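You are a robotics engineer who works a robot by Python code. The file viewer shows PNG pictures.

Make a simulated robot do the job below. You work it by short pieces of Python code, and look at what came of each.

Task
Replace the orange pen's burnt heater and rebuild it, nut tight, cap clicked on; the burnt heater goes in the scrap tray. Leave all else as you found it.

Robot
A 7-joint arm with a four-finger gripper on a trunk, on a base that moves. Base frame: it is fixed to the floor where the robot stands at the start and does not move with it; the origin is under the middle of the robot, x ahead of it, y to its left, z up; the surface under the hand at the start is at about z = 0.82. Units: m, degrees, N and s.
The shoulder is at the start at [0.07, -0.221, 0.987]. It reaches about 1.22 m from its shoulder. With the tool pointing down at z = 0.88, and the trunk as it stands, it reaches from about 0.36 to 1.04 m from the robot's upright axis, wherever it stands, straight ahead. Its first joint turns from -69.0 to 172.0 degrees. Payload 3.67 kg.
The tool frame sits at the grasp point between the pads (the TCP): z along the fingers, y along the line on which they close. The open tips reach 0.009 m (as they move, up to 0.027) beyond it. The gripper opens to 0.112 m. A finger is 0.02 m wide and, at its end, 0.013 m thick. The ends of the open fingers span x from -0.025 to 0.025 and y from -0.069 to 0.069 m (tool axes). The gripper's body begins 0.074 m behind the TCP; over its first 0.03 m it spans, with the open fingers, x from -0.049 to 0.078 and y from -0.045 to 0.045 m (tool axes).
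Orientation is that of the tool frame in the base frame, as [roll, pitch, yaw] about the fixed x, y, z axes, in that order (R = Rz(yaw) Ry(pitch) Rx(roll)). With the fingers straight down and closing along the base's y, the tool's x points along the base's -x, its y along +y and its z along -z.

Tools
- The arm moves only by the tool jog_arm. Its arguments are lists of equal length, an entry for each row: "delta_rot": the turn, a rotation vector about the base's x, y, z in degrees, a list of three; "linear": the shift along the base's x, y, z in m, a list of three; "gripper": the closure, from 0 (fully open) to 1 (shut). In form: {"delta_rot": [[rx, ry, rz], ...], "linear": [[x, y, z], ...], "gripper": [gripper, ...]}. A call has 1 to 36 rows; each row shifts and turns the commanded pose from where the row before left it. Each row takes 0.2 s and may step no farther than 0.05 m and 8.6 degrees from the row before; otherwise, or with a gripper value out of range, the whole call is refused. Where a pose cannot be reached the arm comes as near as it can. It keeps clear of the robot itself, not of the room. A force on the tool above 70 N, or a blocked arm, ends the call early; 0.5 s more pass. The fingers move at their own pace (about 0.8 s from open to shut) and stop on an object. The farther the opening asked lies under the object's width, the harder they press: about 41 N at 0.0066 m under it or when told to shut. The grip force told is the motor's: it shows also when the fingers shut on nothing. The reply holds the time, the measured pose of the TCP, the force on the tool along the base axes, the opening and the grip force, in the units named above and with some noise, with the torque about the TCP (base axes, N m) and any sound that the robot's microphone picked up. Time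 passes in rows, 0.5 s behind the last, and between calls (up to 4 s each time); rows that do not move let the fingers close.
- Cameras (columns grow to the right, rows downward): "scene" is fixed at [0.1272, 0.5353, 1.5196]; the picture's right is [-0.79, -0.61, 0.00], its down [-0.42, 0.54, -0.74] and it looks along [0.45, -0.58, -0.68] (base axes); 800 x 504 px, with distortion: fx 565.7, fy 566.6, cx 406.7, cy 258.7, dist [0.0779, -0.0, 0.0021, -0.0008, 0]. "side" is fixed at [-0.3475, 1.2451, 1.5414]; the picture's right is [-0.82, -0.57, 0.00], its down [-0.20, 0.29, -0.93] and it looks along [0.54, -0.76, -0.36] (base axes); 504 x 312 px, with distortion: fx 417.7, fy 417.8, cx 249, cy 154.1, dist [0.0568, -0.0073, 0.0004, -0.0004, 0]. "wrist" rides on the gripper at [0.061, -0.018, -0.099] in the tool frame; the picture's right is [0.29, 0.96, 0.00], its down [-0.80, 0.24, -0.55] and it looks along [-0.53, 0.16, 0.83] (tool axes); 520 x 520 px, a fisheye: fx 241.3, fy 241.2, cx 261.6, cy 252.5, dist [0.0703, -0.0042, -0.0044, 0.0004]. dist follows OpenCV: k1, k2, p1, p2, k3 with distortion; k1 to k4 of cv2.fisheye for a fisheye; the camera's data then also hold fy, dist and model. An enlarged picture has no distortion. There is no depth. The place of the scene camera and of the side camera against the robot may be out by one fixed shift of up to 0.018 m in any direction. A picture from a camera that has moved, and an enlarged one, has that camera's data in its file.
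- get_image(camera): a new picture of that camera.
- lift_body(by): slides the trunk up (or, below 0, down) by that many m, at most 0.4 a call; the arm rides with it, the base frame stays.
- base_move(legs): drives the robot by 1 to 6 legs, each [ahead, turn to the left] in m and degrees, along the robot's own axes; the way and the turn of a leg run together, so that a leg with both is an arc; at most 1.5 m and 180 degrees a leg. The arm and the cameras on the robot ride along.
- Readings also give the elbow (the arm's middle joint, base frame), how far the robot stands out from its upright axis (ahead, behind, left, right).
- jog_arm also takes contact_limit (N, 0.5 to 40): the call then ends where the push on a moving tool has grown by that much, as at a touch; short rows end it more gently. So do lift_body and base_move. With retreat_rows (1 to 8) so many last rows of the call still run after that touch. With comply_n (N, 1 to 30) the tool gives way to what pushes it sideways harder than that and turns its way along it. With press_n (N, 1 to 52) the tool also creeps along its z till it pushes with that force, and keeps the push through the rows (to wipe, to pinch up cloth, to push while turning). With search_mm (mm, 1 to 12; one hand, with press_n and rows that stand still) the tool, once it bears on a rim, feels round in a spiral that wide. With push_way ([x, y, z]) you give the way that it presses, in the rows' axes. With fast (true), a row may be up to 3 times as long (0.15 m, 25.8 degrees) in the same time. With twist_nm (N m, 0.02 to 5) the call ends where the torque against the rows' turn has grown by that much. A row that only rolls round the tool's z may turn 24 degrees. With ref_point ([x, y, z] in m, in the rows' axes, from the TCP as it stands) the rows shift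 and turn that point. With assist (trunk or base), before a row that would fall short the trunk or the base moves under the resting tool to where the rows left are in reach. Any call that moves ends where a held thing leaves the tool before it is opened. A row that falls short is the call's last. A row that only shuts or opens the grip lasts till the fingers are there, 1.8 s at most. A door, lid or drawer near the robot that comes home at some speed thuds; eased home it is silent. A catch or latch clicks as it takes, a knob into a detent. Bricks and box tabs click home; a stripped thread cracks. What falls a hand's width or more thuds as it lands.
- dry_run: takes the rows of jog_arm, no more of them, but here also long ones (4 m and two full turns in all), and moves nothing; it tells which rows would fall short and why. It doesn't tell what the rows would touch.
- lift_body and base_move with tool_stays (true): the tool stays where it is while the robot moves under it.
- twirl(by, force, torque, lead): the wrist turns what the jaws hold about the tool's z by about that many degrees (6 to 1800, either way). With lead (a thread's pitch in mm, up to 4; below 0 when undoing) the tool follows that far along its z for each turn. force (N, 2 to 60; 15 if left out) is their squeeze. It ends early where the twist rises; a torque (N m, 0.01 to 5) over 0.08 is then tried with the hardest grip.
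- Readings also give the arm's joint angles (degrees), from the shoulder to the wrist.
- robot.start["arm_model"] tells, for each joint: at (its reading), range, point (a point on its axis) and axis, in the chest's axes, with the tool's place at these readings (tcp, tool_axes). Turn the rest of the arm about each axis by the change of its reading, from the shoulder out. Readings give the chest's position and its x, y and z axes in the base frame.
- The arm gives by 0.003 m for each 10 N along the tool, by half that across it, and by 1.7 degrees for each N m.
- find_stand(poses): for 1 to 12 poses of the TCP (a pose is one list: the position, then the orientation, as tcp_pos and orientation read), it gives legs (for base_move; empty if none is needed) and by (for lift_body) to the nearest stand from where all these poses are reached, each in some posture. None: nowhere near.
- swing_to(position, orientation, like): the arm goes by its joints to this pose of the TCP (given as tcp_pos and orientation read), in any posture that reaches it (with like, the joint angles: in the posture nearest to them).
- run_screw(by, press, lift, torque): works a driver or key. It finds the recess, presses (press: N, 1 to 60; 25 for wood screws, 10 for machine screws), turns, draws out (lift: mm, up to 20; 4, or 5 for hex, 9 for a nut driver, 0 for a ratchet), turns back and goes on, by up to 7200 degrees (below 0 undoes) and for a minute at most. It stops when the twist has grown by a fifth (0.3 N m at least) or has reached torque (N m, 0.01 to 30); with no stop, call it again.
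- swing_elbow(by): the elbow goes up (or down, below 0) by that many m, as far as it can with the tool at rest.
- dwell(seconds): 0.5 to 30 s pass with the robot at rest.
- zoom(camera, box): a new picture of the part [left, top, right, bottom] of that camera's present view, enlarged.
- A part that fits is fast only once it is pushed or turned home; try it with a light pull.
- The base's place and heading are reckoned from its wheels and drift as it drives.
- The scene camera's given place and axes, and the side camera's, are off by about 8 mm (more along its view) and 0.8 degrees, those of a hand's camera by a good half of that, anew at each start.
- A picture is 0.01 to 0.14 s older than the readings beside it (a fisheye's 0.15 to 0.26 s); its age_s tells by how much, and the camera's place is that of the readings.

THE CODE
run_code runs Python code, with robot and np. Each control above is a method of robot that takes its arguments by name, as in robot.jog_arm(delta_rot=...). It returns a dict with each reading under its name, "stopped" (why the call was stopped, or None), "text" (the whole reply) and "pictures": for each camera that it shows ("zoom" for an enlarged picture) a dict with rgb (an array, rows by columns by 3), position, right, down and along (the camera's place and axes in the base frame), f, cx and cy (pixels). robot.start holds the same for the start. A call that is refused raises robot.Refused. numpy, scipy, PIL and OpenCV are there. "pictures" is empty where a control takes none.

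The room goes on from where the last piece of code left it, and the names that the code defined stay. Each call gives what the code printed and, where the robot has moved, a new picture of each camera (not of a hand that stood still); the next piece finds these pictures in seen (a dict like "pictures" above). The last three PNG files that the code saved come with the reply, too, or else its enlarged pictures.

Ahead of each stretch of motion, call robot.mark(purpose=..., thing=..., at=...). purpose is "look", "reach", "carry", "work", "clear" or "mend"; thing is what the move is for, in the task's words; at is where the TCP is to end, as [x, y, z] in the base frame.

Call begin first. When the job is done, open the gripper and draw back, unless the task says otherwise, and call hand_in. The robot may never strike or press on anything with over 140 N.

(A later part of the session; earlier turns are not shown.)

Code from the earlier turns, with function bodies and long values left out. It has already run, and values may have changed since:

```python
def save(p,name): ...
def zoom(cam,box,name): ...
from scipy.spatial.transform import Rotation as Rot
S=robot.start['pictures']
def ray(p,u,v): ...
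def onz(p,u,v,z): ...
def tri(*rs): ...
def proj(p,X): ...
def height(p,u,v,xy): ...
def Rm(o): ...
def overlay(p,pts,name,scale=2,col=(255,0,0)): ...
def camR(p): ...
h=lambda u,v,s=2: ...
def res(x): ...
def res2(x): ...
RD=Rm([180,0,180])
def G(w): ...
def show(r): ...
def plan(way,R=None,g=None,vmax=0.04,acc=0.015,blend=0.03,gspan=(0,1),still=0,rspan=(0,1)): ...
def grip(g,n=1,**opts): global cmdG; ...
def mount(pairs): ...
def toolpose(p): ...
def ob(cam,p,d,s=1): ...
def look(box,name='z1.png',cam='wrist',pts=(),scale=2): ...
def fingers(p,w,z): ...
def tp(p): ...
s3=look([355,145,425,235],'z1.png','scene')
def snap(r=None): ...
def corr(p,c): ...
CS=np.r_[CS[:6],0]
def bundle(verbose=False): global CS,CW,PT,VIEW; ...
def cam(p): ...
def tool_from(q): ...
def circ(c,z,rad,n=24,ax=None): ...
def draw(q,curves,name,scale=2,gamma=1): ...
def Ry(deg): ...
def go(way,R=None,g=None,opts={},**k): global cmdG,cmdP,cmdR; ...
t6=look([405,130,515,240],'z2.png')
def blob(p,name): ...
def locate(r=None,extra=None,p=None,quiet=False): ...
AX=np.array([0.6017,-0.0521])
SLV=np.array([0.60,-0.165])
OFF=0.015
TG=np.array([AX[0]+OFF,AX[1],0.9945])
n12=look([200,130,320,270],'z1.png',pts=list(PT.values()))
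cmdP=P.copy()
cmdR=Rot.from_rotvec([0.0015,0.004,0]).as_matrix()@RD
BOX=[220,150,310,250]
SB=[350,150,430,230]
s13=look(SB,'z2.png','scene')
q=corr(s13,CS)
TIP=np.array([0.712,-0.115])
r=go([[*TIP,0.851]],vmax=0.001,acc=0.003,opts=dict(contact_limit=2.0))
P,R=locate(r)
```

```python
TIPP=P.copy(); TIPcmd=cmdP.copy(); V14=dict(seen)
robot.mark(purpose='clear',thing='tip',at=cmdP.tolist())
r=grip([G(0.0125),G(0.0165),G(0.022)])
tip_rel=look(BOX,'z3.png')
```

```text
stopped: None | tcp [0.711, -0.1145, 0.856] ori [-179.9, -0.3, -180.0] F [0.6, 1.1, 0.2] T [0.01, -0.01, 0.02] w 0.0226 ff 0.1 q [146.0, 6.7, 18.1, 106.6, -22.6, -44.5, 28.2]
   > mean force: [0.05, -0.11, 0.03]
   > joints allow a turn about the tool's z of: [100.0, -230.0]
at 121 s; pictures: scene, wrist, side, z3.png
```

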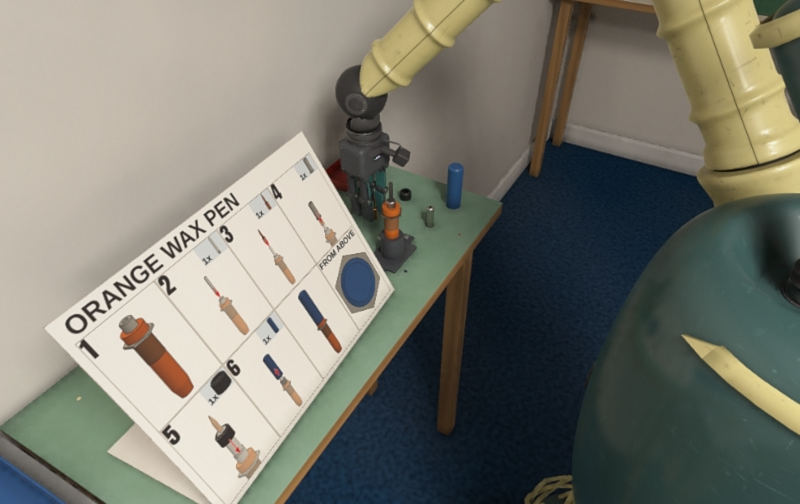

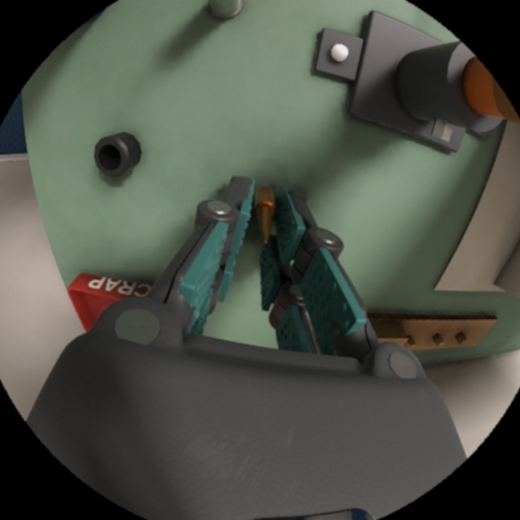

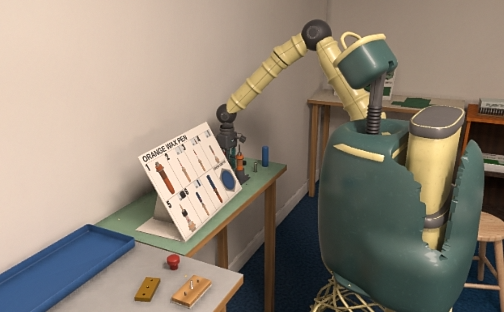

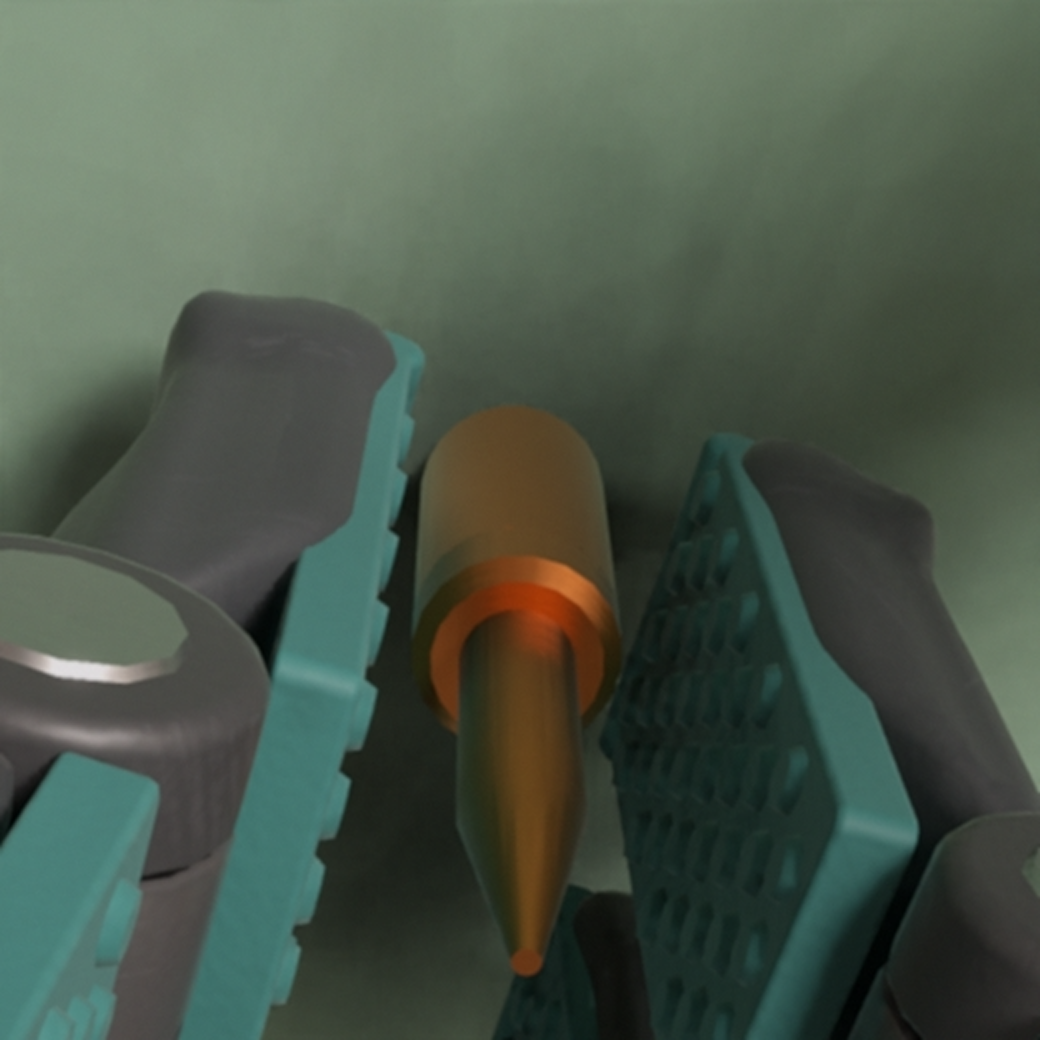

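```python
HG=np.array([AX[0]+OFF,AX[1],0.985])
robot.mark(purpose='reach',thing='burnt heater',at=HG.tolist())
r=go([[*TIP,1.035],[HG[0],HG[1],1.035],HG],g=G(0.019),gspan=(.5,.55),blend=0.025,acc=0.008,vmax=0.035)
P,R=locate(r)
n15=look(BOX,'z1.png'); print('heater top',onz(cam(n15),*h(525,690),.9780))
draw(cam(n15),[circ(AX,.9428,.0083,40),circ(AX,.978,.0022,20)],'z1.png')
s15=look([340,165,420,245],'z2.png','scene')
```

```text
stopped: None | tcp [0.6157, -0.0523, 0.9839] ori [-180.0, -0.2, -180.0] F [-0.5, 0.1, -0.3] T [-0.02, 0.01, 0.03] w 0.0192 ff 0.0 q [161.2, 5.6, 24.8, 113.2, -16.1, -52.9, 32.1]
   > joints allow a turn about the tool's z of: [80.0, -250.0]
LOC [ 0.6164 -0.0525  0.9846] zaxis [ 0.0019 -0.0012 -1.    ] cmd [ 0.6167 -0.0521  0.985 ] dia {'sL': np.float64(10.5), 'sR': np.float64(9.9), 'speck': np.float64(7.9), 'red': np.float64(7.5)} res [-1.   0.8 -0.2  1.   1.3 -1.4 -0.1 -0.4]
heater top [ 0.6009 -0.0525  0.978 ]
at 124 s; pictures: scene, wrist, side, z1.png, z2.png
```

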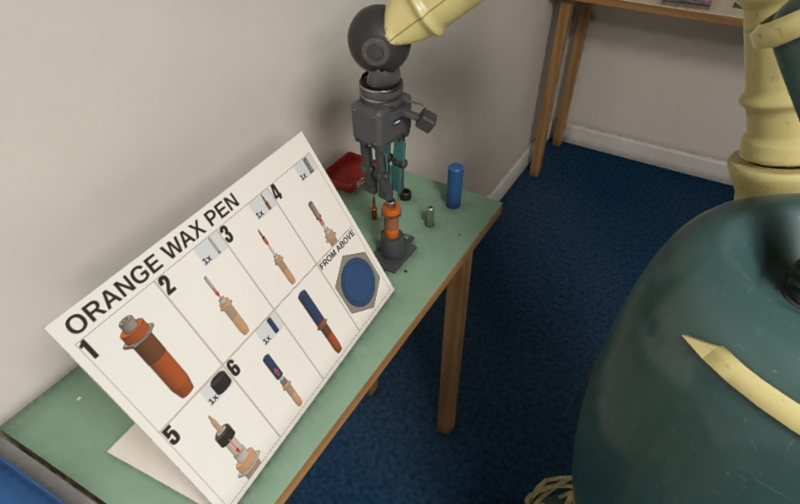

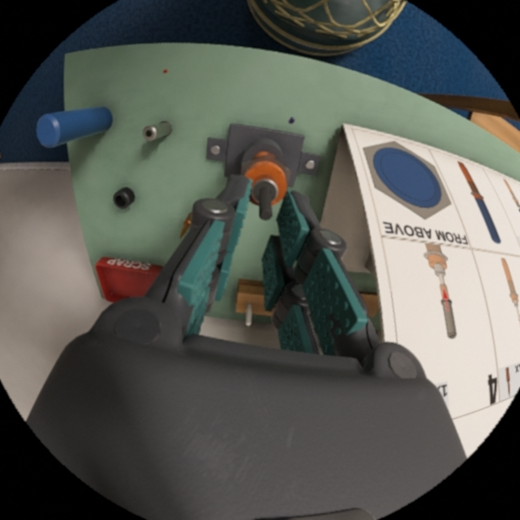

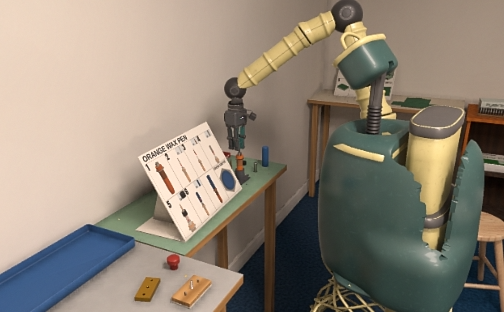

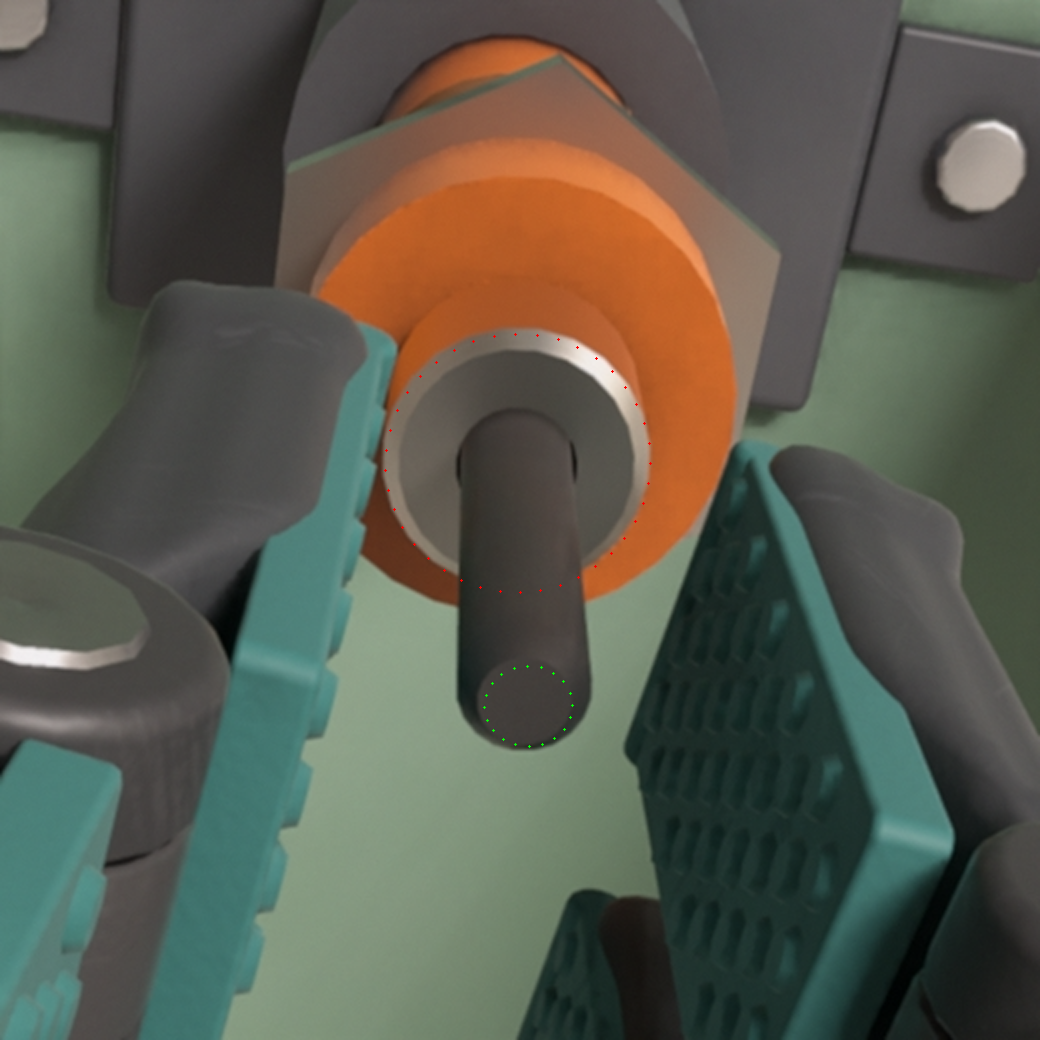

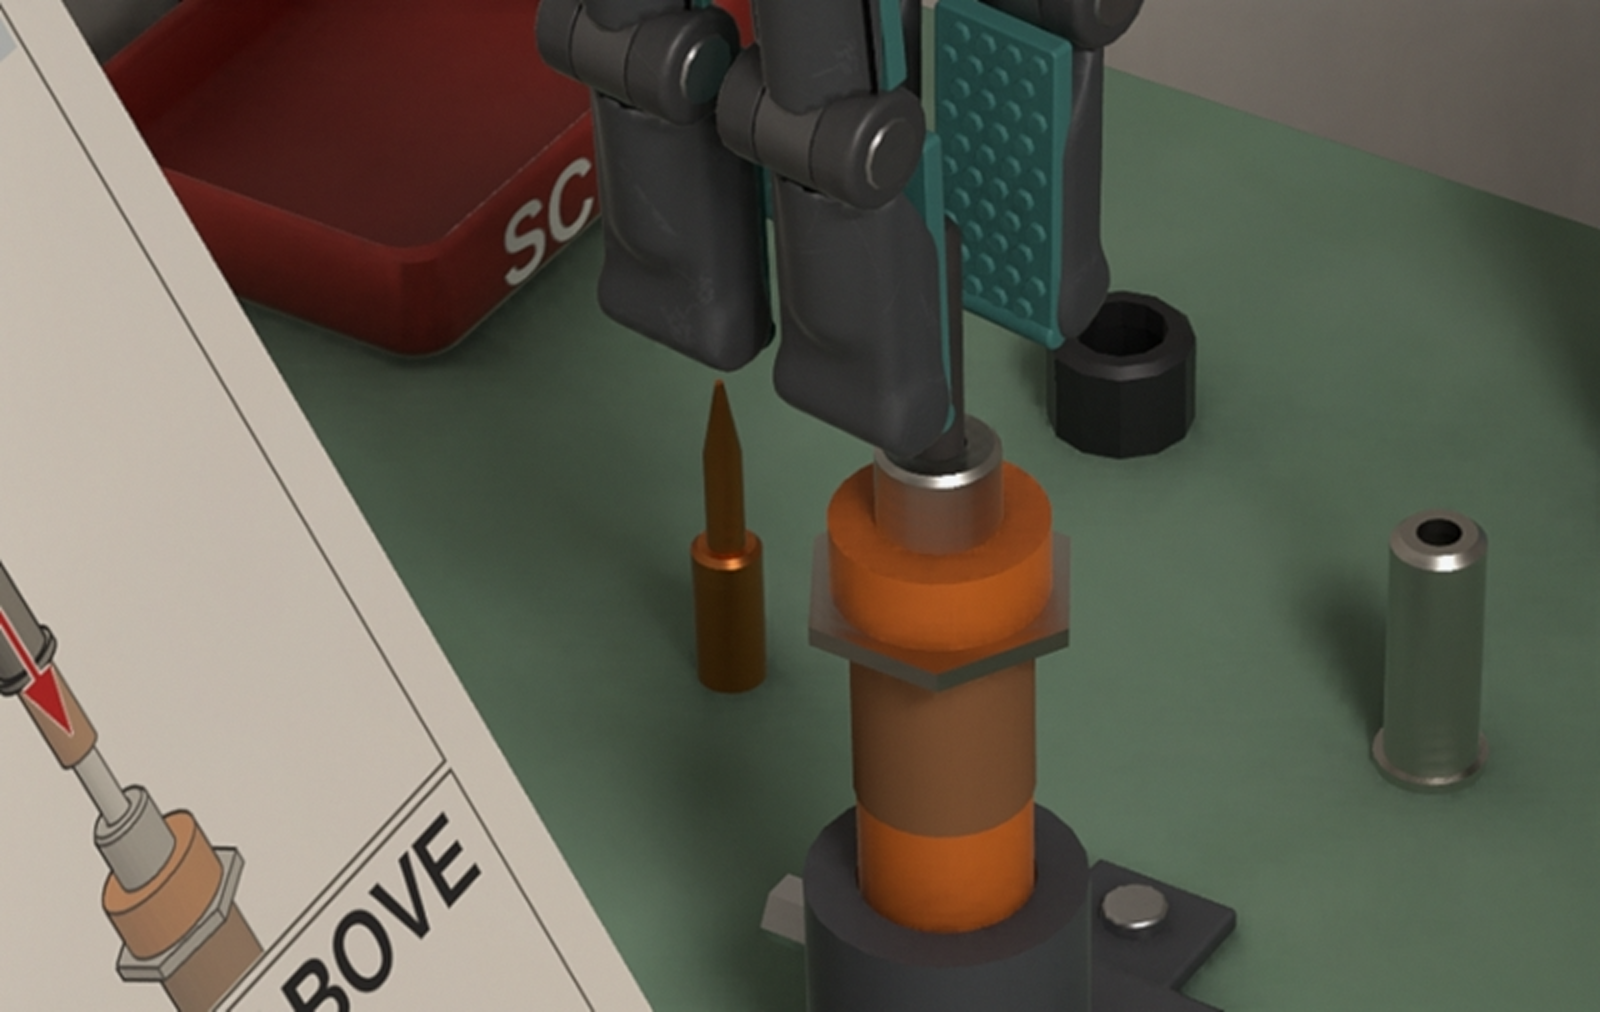

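```python
robot.mark(purpose='reach',thing='burnt heater',at=HG.tolist())
r=grip([G(0.011),G(0.007),G(0.0025)])
P,R=locate(r); HP=P.copy()
h_hold=look(BOX,'z1.png')
robot.mark(purpose='work',thing='burnt heater',at=(HG+[0,0,.03]).tolist())
r=go([cmdP+[0,0,0.030]],vmax=0.004,acc=0.002,opts=dict(contact_limit=20))
P,R=locate(r); HP2=P.copy()
s16=look(SB,'z2.png','scene')
h_hold2=look(BOX,'z3.png')
```

```text
stopped: None | tcp [0.6153, -0.0519, 0.9841] ori [-180.0, -0.2, -180.0] F [-0.6, 0.3, 0.0] T [-0.04, 0.04, -0.01] w 0.0069 ff 32.4 q [161.3, 5.6, 24.9, 113.2, -16.0, -52.9, 32.1]
   > mean force: [0.01, -0.13, 0.03]
   > joints allow a turn about the tool's z of: [80.0, -250.0]
LOC [ 0.6159 -0.0522  0.9839] zaxis [ 0.0012 -0.0002 -1.    ] cmd [ 0.6167 -0.0521  0.985 ] dia {'sL': np.float64(10.6), 'sR': np.float64(9.9), 'speck': np.float64(8.0), 'red': np.float64(7.6)} res [ 0.1 -0.  -1.6  0.6  0.4 -0.6  1.   0.5]
stopped: None | tcp [0.6149, -0.0512, 1.0139] ori [-180.0, -0.2, -180.0] F [-0.2, -0.2, 0.7] T [-0.01, 0.03, 0.01] w 0.0069 ff 33.2 q [162.9, 6.2, 25.3, 111.6, -15.3, -56.3, 31.5]
   > joints allow a turn about the tool's z of: [80.0, -250.0]
LOC [ 0.6154 -0.0521  1.0136] zaxis [ 0.0014 -0.0004 -1.    ] cmd [ 0.6167 -0.0521  1.015 ] dia {'sL': np.float64(10.7), 'sR': np.float64(10.1), 'speck': np.float64(8.0), 'red': np.float64(7.4)} res [ 0.6 -0.2 -2.5  0.2 -0.  -0.3  1.3  0.6]
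at 128 s; pictures: scene, wrist, side, z1.png, z2.png, z3.png
```

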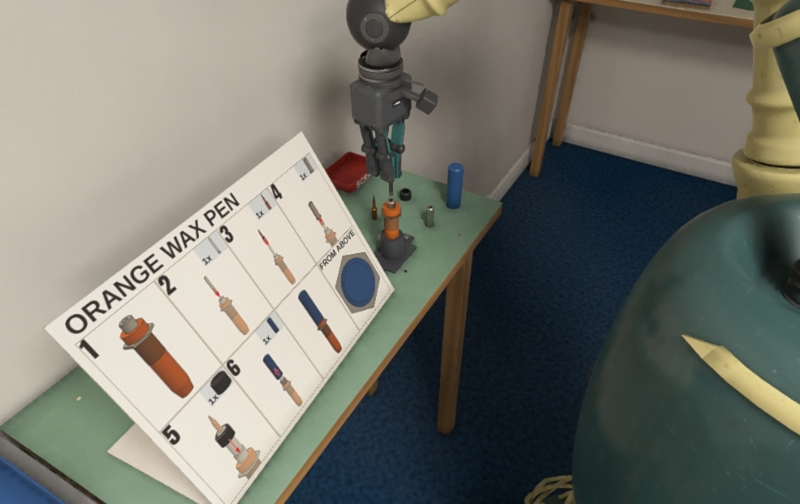

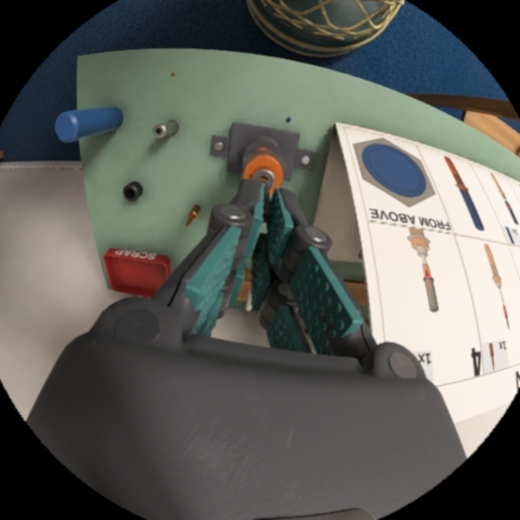

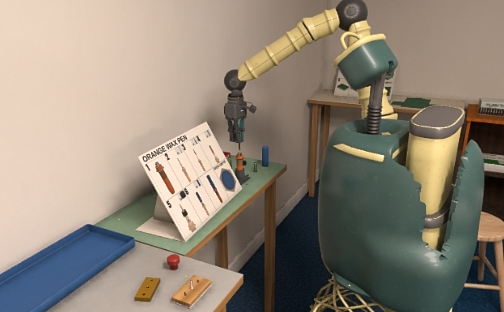

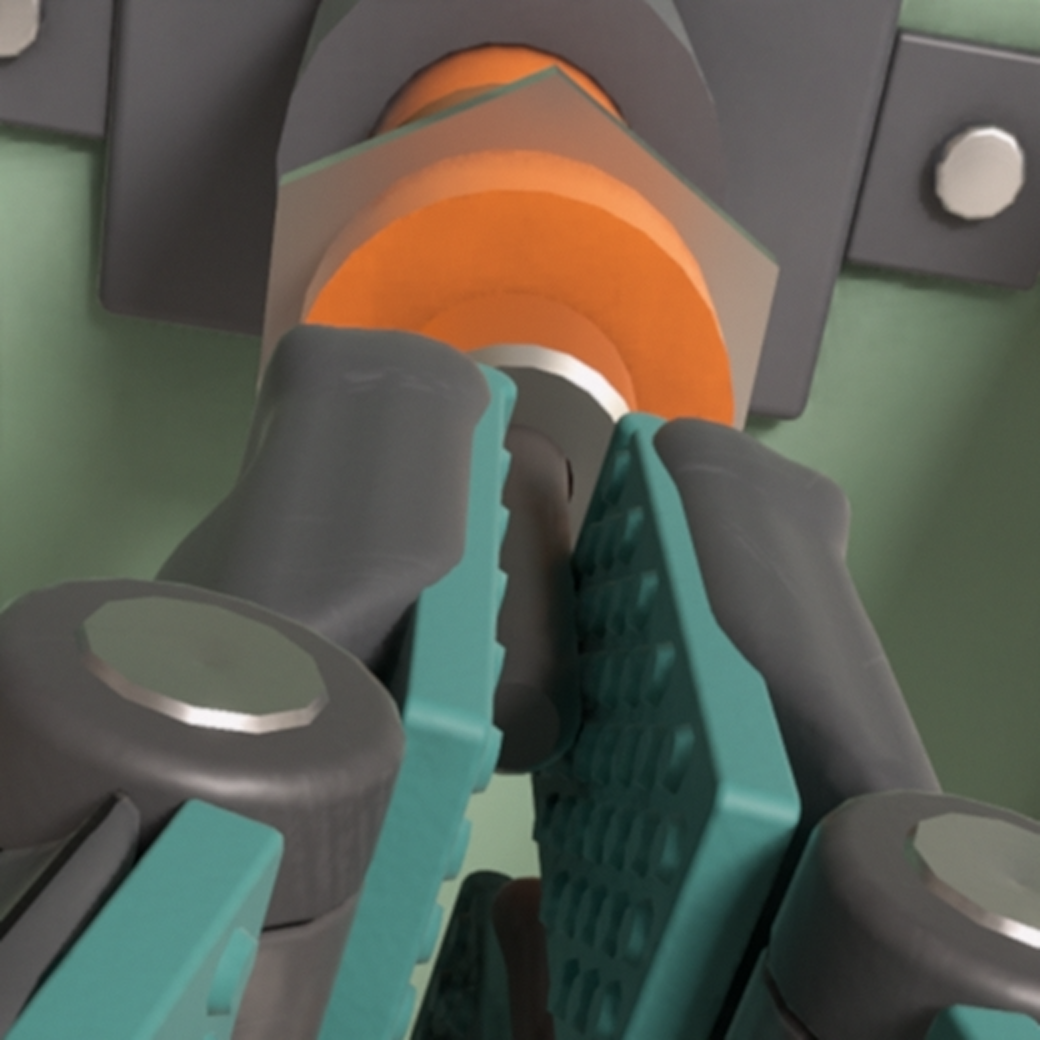

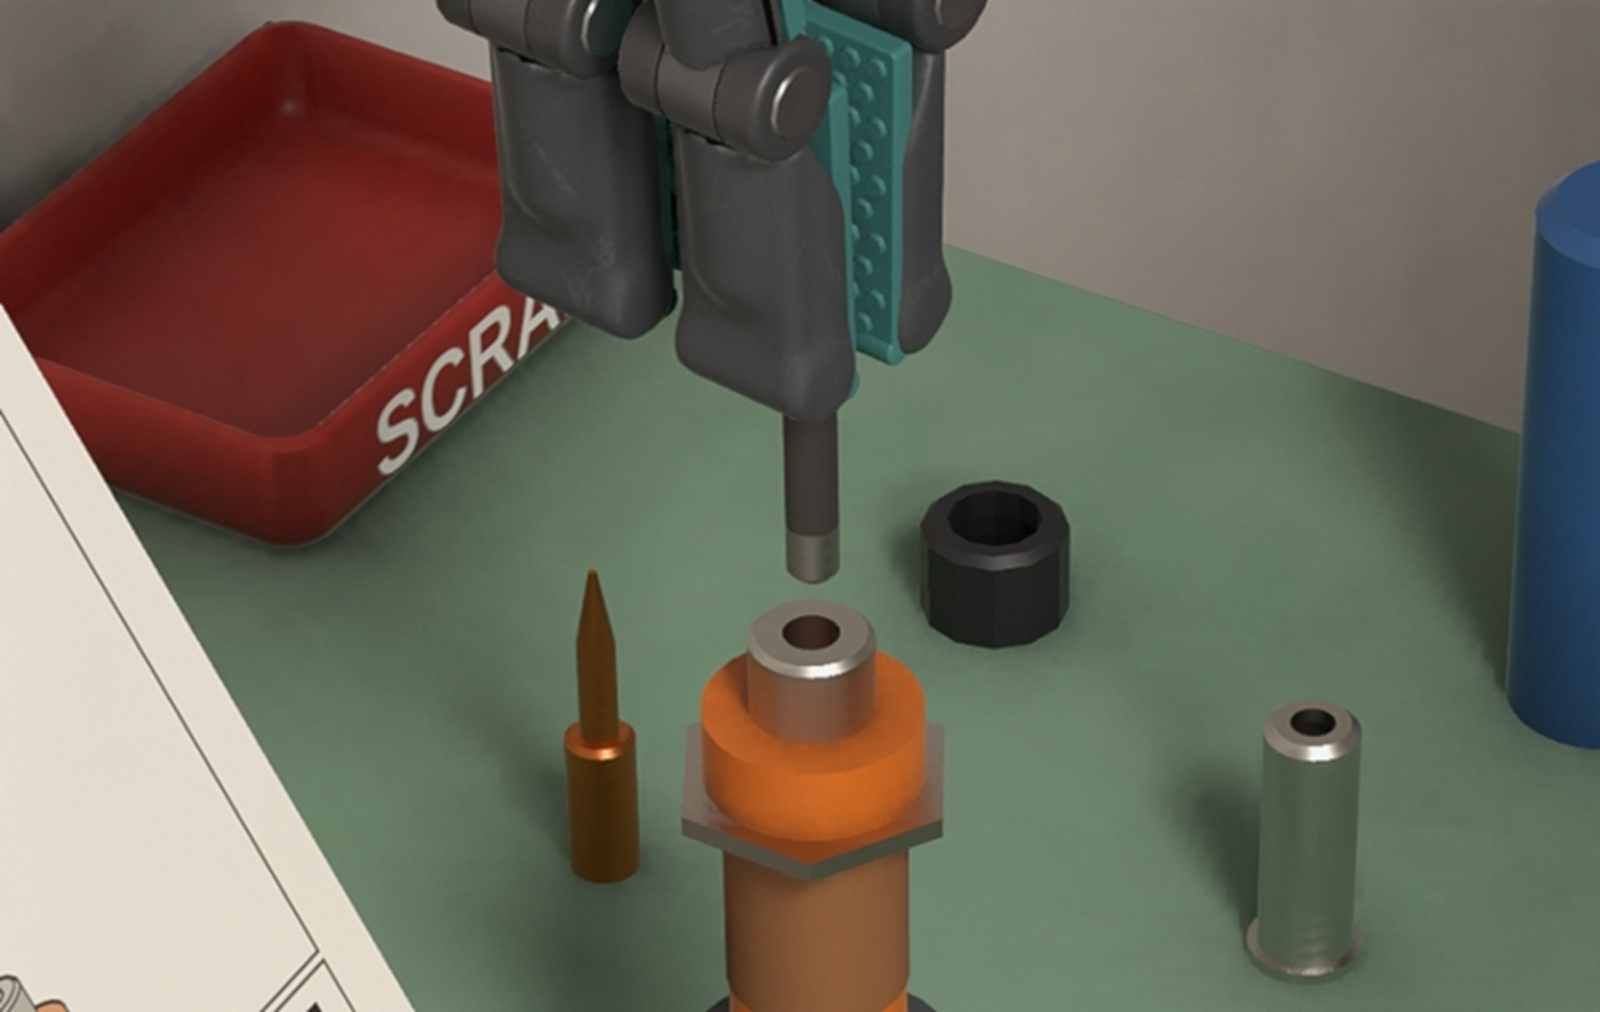

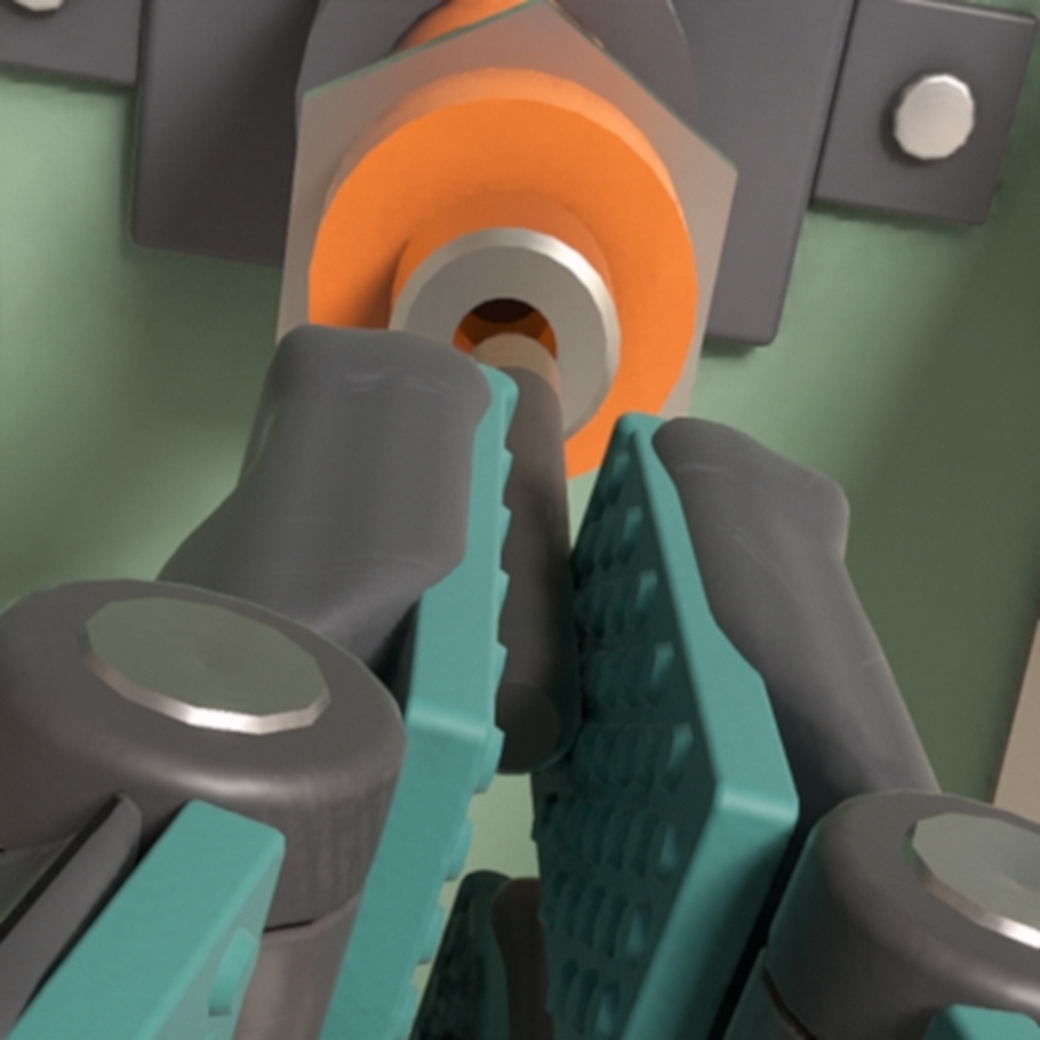

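```python
q=corr(s16,CS); print('heater bottom',height(q,*h(813,574),AX))
t16=look([90,230,190,315],'z1.png')
qs=corr(S['scene'],CS)
w16=look([470,130,560,210],'z2.png','scene')
for z in(.838,.843):
    print(z,[onz(corr(s3,CS),*h(*uv),z) for uv in[(342,451),(342,78),(656,181)]])
    print(z,[onz(cam(t6),*h(*uv),z) for uv in[(256,562),(690,700),(348,874),(664,322)]])
print('bottom corner',onz(corr(s3,CS),*h(350,541),.8195))
```

```text
heater bottom [ 0.6019 -0.052   0.9527]
0.838 [array([ 0.7891, -0.1466,  0.838 ]), array([ 0.8725, -0.2393,  0.838 ]), array([ 0.8011, -0.2493,  0.838 ])]
0.838 [array([ 0.7894, -0.1473,  0.838 ]), array([ 0.8788, -0.2402,  0.838 ]), array([ 0.8034, -0.2513,  0.838 ]), array([ 0.8654, -0.1394,  0.838 ])]
0.843 [array([ 0.7842, -0.1416,  0.843 ]), array([ 0.8669, -0.2336,  0.843 ]), array([ 0.7961, -0.2435,  0.843 ])]
0.843 [array([ 0.7862, -0.1442,  0.843 ]), array([ 0.8737, -0.2351,  0.843 ]), array([ 0.7999, -0.246 ,  0.843 ]), array([ 0.8605, -0.1365,  0.843 ])]
bottom corner [ 0.7875 -0.1453  0.8195]
at 128 s; pictures: z1.png, z2.png
```

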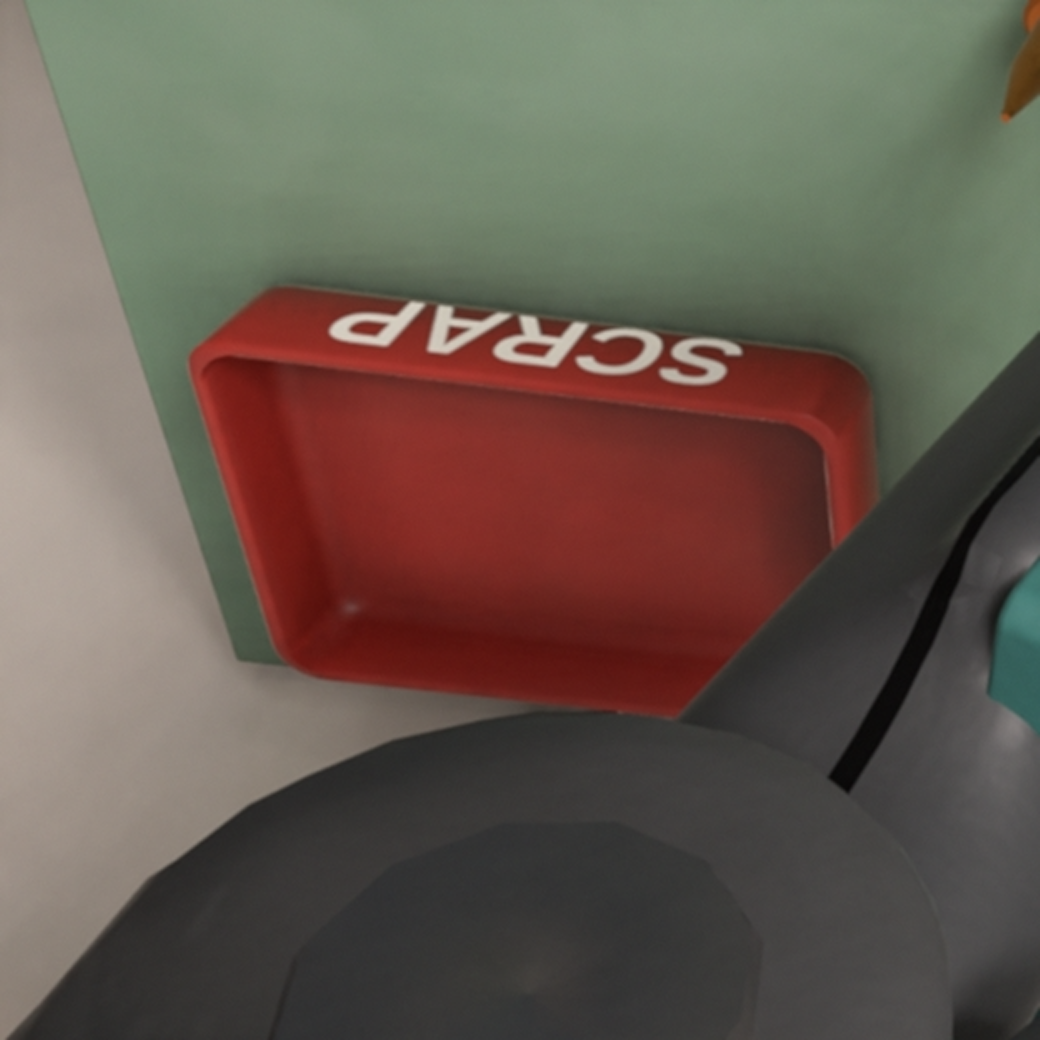

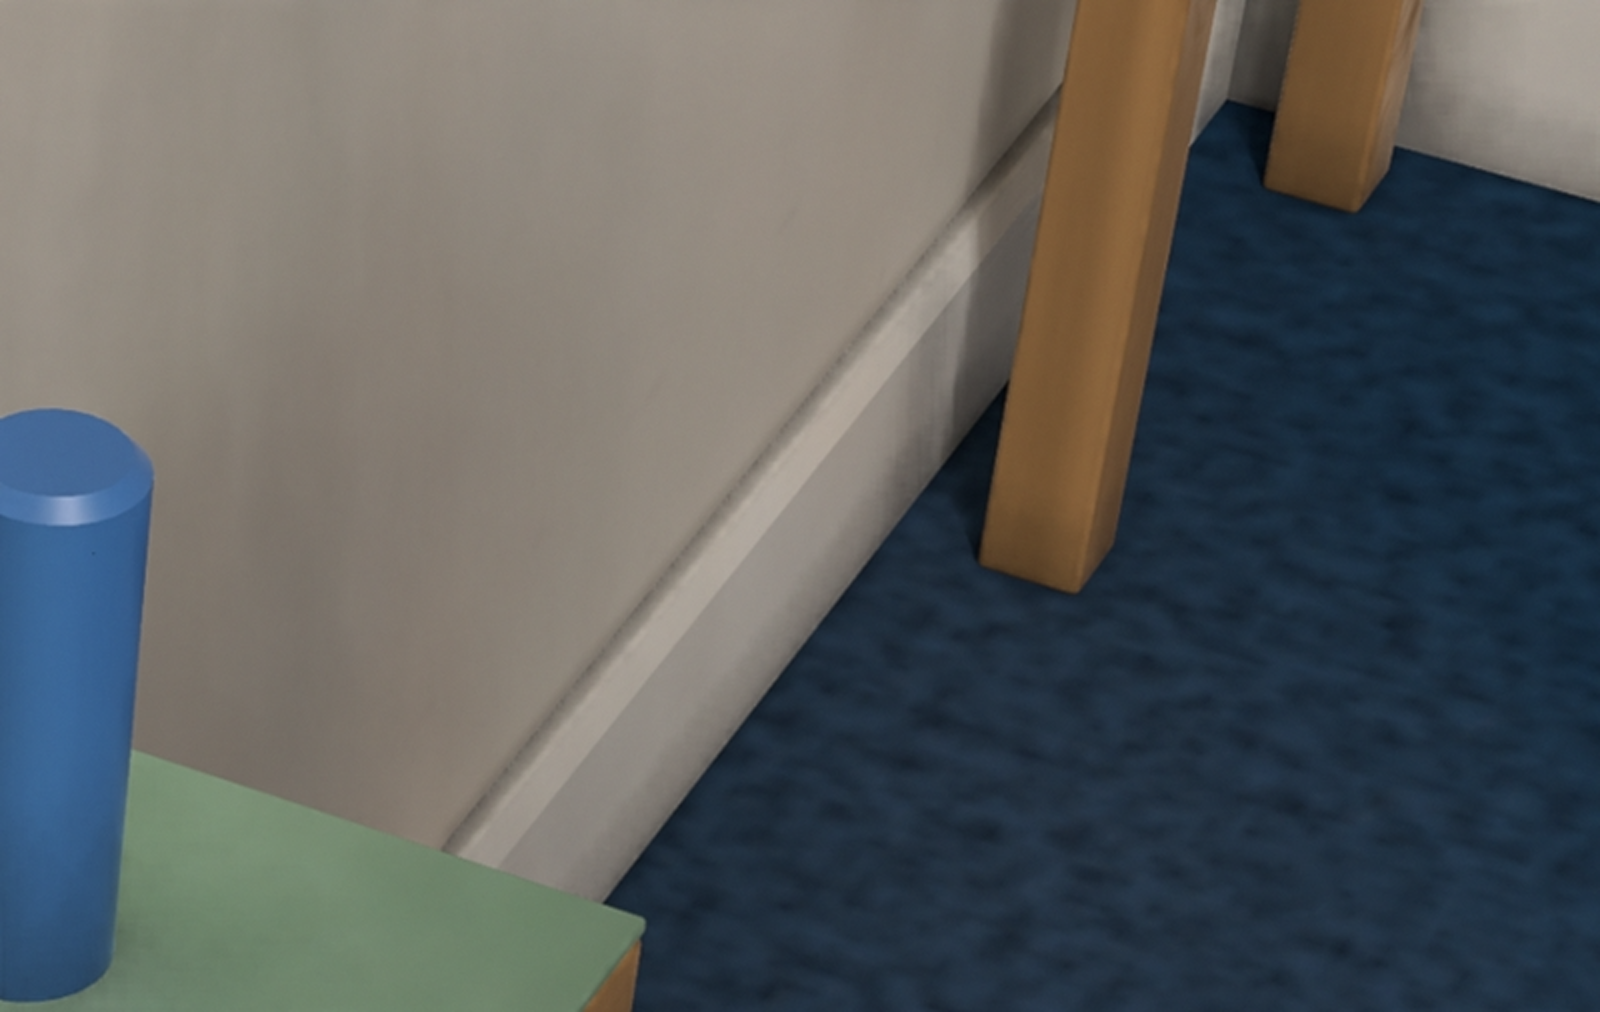

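```python
q=corr(w16,CS); a_=onz(q,*h(605,900),0); b_=onz(q,*h(1228,100),0); print(a_,b_)
d=(b_-a_)/np.linalg.norm(b_-a_); print('skirting x at y=-0.19, -0.013:',[a_[0]+d[0]/d[1]*(y-a_[1]) for y in(-.19,-.013)])
print([onz(cam(t16),*h(*uv),.84) for uv in[(200,360),(826,430),(295,665)]], onz(cam(t16),*h(238,660),.8195))
RT=Ry(40)@Rot.from_euler('y',-30,degrees=True).as_matrix(); print(RT)
bot=np.array([0.831+0.019,-0.192+0.018,0.828])
TT=bot-RT@[0.0142,0,0.061]; print(TT,'cam',TT+RT@[.09,-.018,-.09],'back of body',TT+RT@[-.049,.03,-.074],TT+RT@[-.049,-.03,-.074])
way=[[cmdP[0]+.005,cmdP[1]-.005,1.04],[0.74,-0.17,1.02],TT+[0,0,.06],TT]
rows=plan(way,R=RT,rspan=(.08,.9),acc=.008);print(len(rows['linear']),robot.dry_run(**rows)['text'])
```

```text
[ 1.0191 -1.3092  0.    ] [ 1.0967 -1.9246  0.    ]
skirting x at y=-0.19, -0.013: [np.float64(0.8777962503550778), np.float64(0.8554542389053528)]
[array([ 0.8038, -0.2494,  0.84  ]), array([ 0.7888, -0.1453,  0.84  ]), array([ 0.875 , -0.2394,  0.84  ])] [ 0.9008 -0.2632  0.8195]
[[-0.6634 -0.6428  0.383 ]
 [-0.5567  0.766   0.3214]
 [-0.5     0.     -0.866 ]]
[ 0.8361 -0.1857  0.8879] cam [ 0.7534 -0.2785  0.9209] back of body [ 0.8209 -0.1592  0.9765] [ 0.8595 -0.2052  0.9765]
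15 every row is in reach
at 128 s; pictures: scene, wrist, side
```

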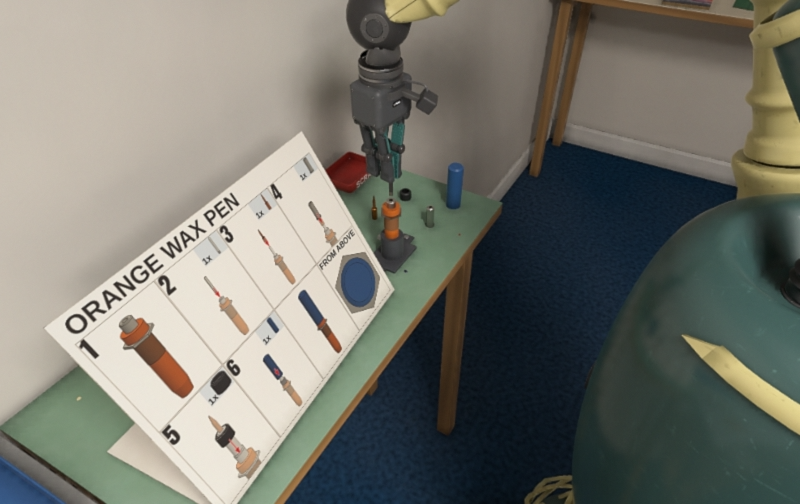

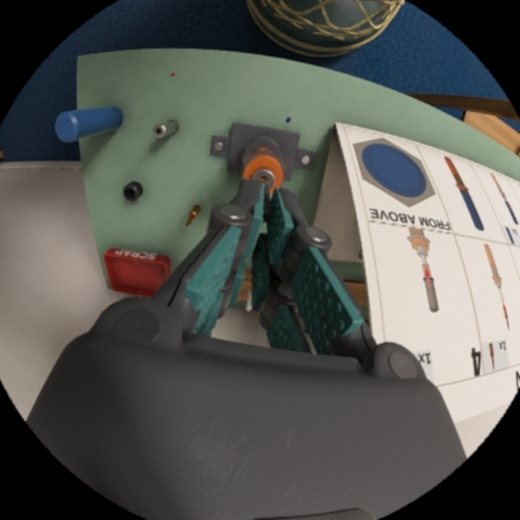

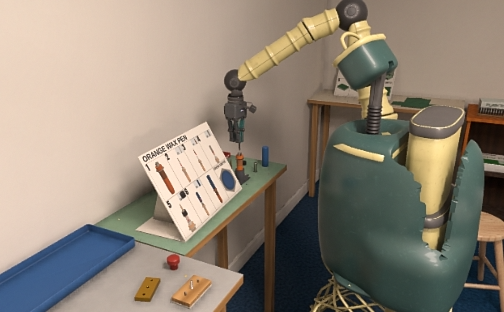

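```python
WN=np.array([0.9914,0.131,0]); WD=WN@[0.8785,-0.0868,0]
HULL=np.array([[x,y,z] for x,y in[(-.049,.025),(-.049,-.025),(-.032,.045),(-.032,-.045),(.032,.045),(.032,-.045)] for z in(-.065,-.15)]+[[x,y,.027] for x in(-.026,.026) for y in(-.027,.027)]+[[.09,y,z] for y in(-.045,0) for z in(-.085,-.13)])
def clear(rows):
    P=cmdP.copy();R=cmdR.copy();out=[]
    for l,d in zip(rows['linear'],rows['delta_rot']):
        P=P+l;R=Rot.from_rotvec(d,degrees=True).as_matrix()@R; X=P+HULL@R.T
        out.append([min((WD-X@WN).min(),WD-(P-.222*R[:,2])@WN-.047),np.linalg.norm(X-PT['cardhi'],axis=1).min(),X[:,2].min()])
    return np.array(out)
RT=Ry(50)@Rot.from_euler('y',-30,degrees=True).as_matrix()
bot=np.array([0.831+0.012,-0.192+0.022,0.828]); TT=bot-RT@[0.0142,0,0.061]
way=[[cmdP[0]+.005,cmdP[1]-.005,1.04],[0.74,-0.17,1.02],TT+[0,0,.06],TT]
kw=dict(R=RT,rspan=(.08,.85),acc=.008)
c=clear(plan(way,**kw));print(c.T)
if c[:,0].min()>.015:
    robot.mark(purpose='carry',thing='burnt heater',at=TT.tolist())
    r=go(way,**kw)
    t17=look([160,90,380,310],'z1.png'); s17=look([300,120,400,210],'z2.png','scene')
```

```text
[[0.2025 0.2004 0.1916 0.1796 0.1602 0.138  0.1128 0.0801 0.0483 0.0231 0.0149 0.0147 0.0147 0.0147]
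 [0.0655 0.0668 0.0738 0.0879 0.1109 0.1406 0.1714 0.1927 0.2127 0.234  0.2477 0.2527 0.2547 0.2555]
 [0.9918 1.0032 1.0108 1.0057 0.9993 0.9926 0.984  0.9631 0.9381 0.9134 0.8872 0.8674 0.8555 0.8515]]
at 128 s; pictures: none, as the robot has not moved
```

```python
RT=Ry(50)@Rot.from_euler('y',-34,degrees=True).as_matrix()
bot=np.array([0.840,-0.170,0.828]); TT=bot-RT@[0.0142,0,0.061]
way=[[cmdP[0]+.005,cmdP[1]-.005,1.04],[0.74,-0.17,1.02],TT+[0,0,.06],TT]
kw=dict(R=RT,rspan=(.08,.85),acc=.008)
c=clear(plan(way,**kw));print(c.min(0))
robot.mark(purpose='carry',thing='burnt heater',at=TT.tolist())
r=go(way,**kw)
t17=look([160,90,380,310],'z1.png'); s17=look([300,120,400,210],'z2.png','scene')
```

```text
[0.0203 0.0655 0.8496]
stopped: None | tcp [0.8245, -0.1876, 0.8853] ori [-179.9, 34.0, -130.3] F [-0.5, -0.5, 0.0] T [0.02, 0.02, -0.02] w 0.0069 ff 33.5 q [137.6, 36.6, 30.3, 102.7, -40.4, -28.7, -23.9]
   > joints allow a turn about the tool's z of: [280.0, -170.0]
at 131 s; pictures: scene, wrist, side, z1.png, z2.png
```

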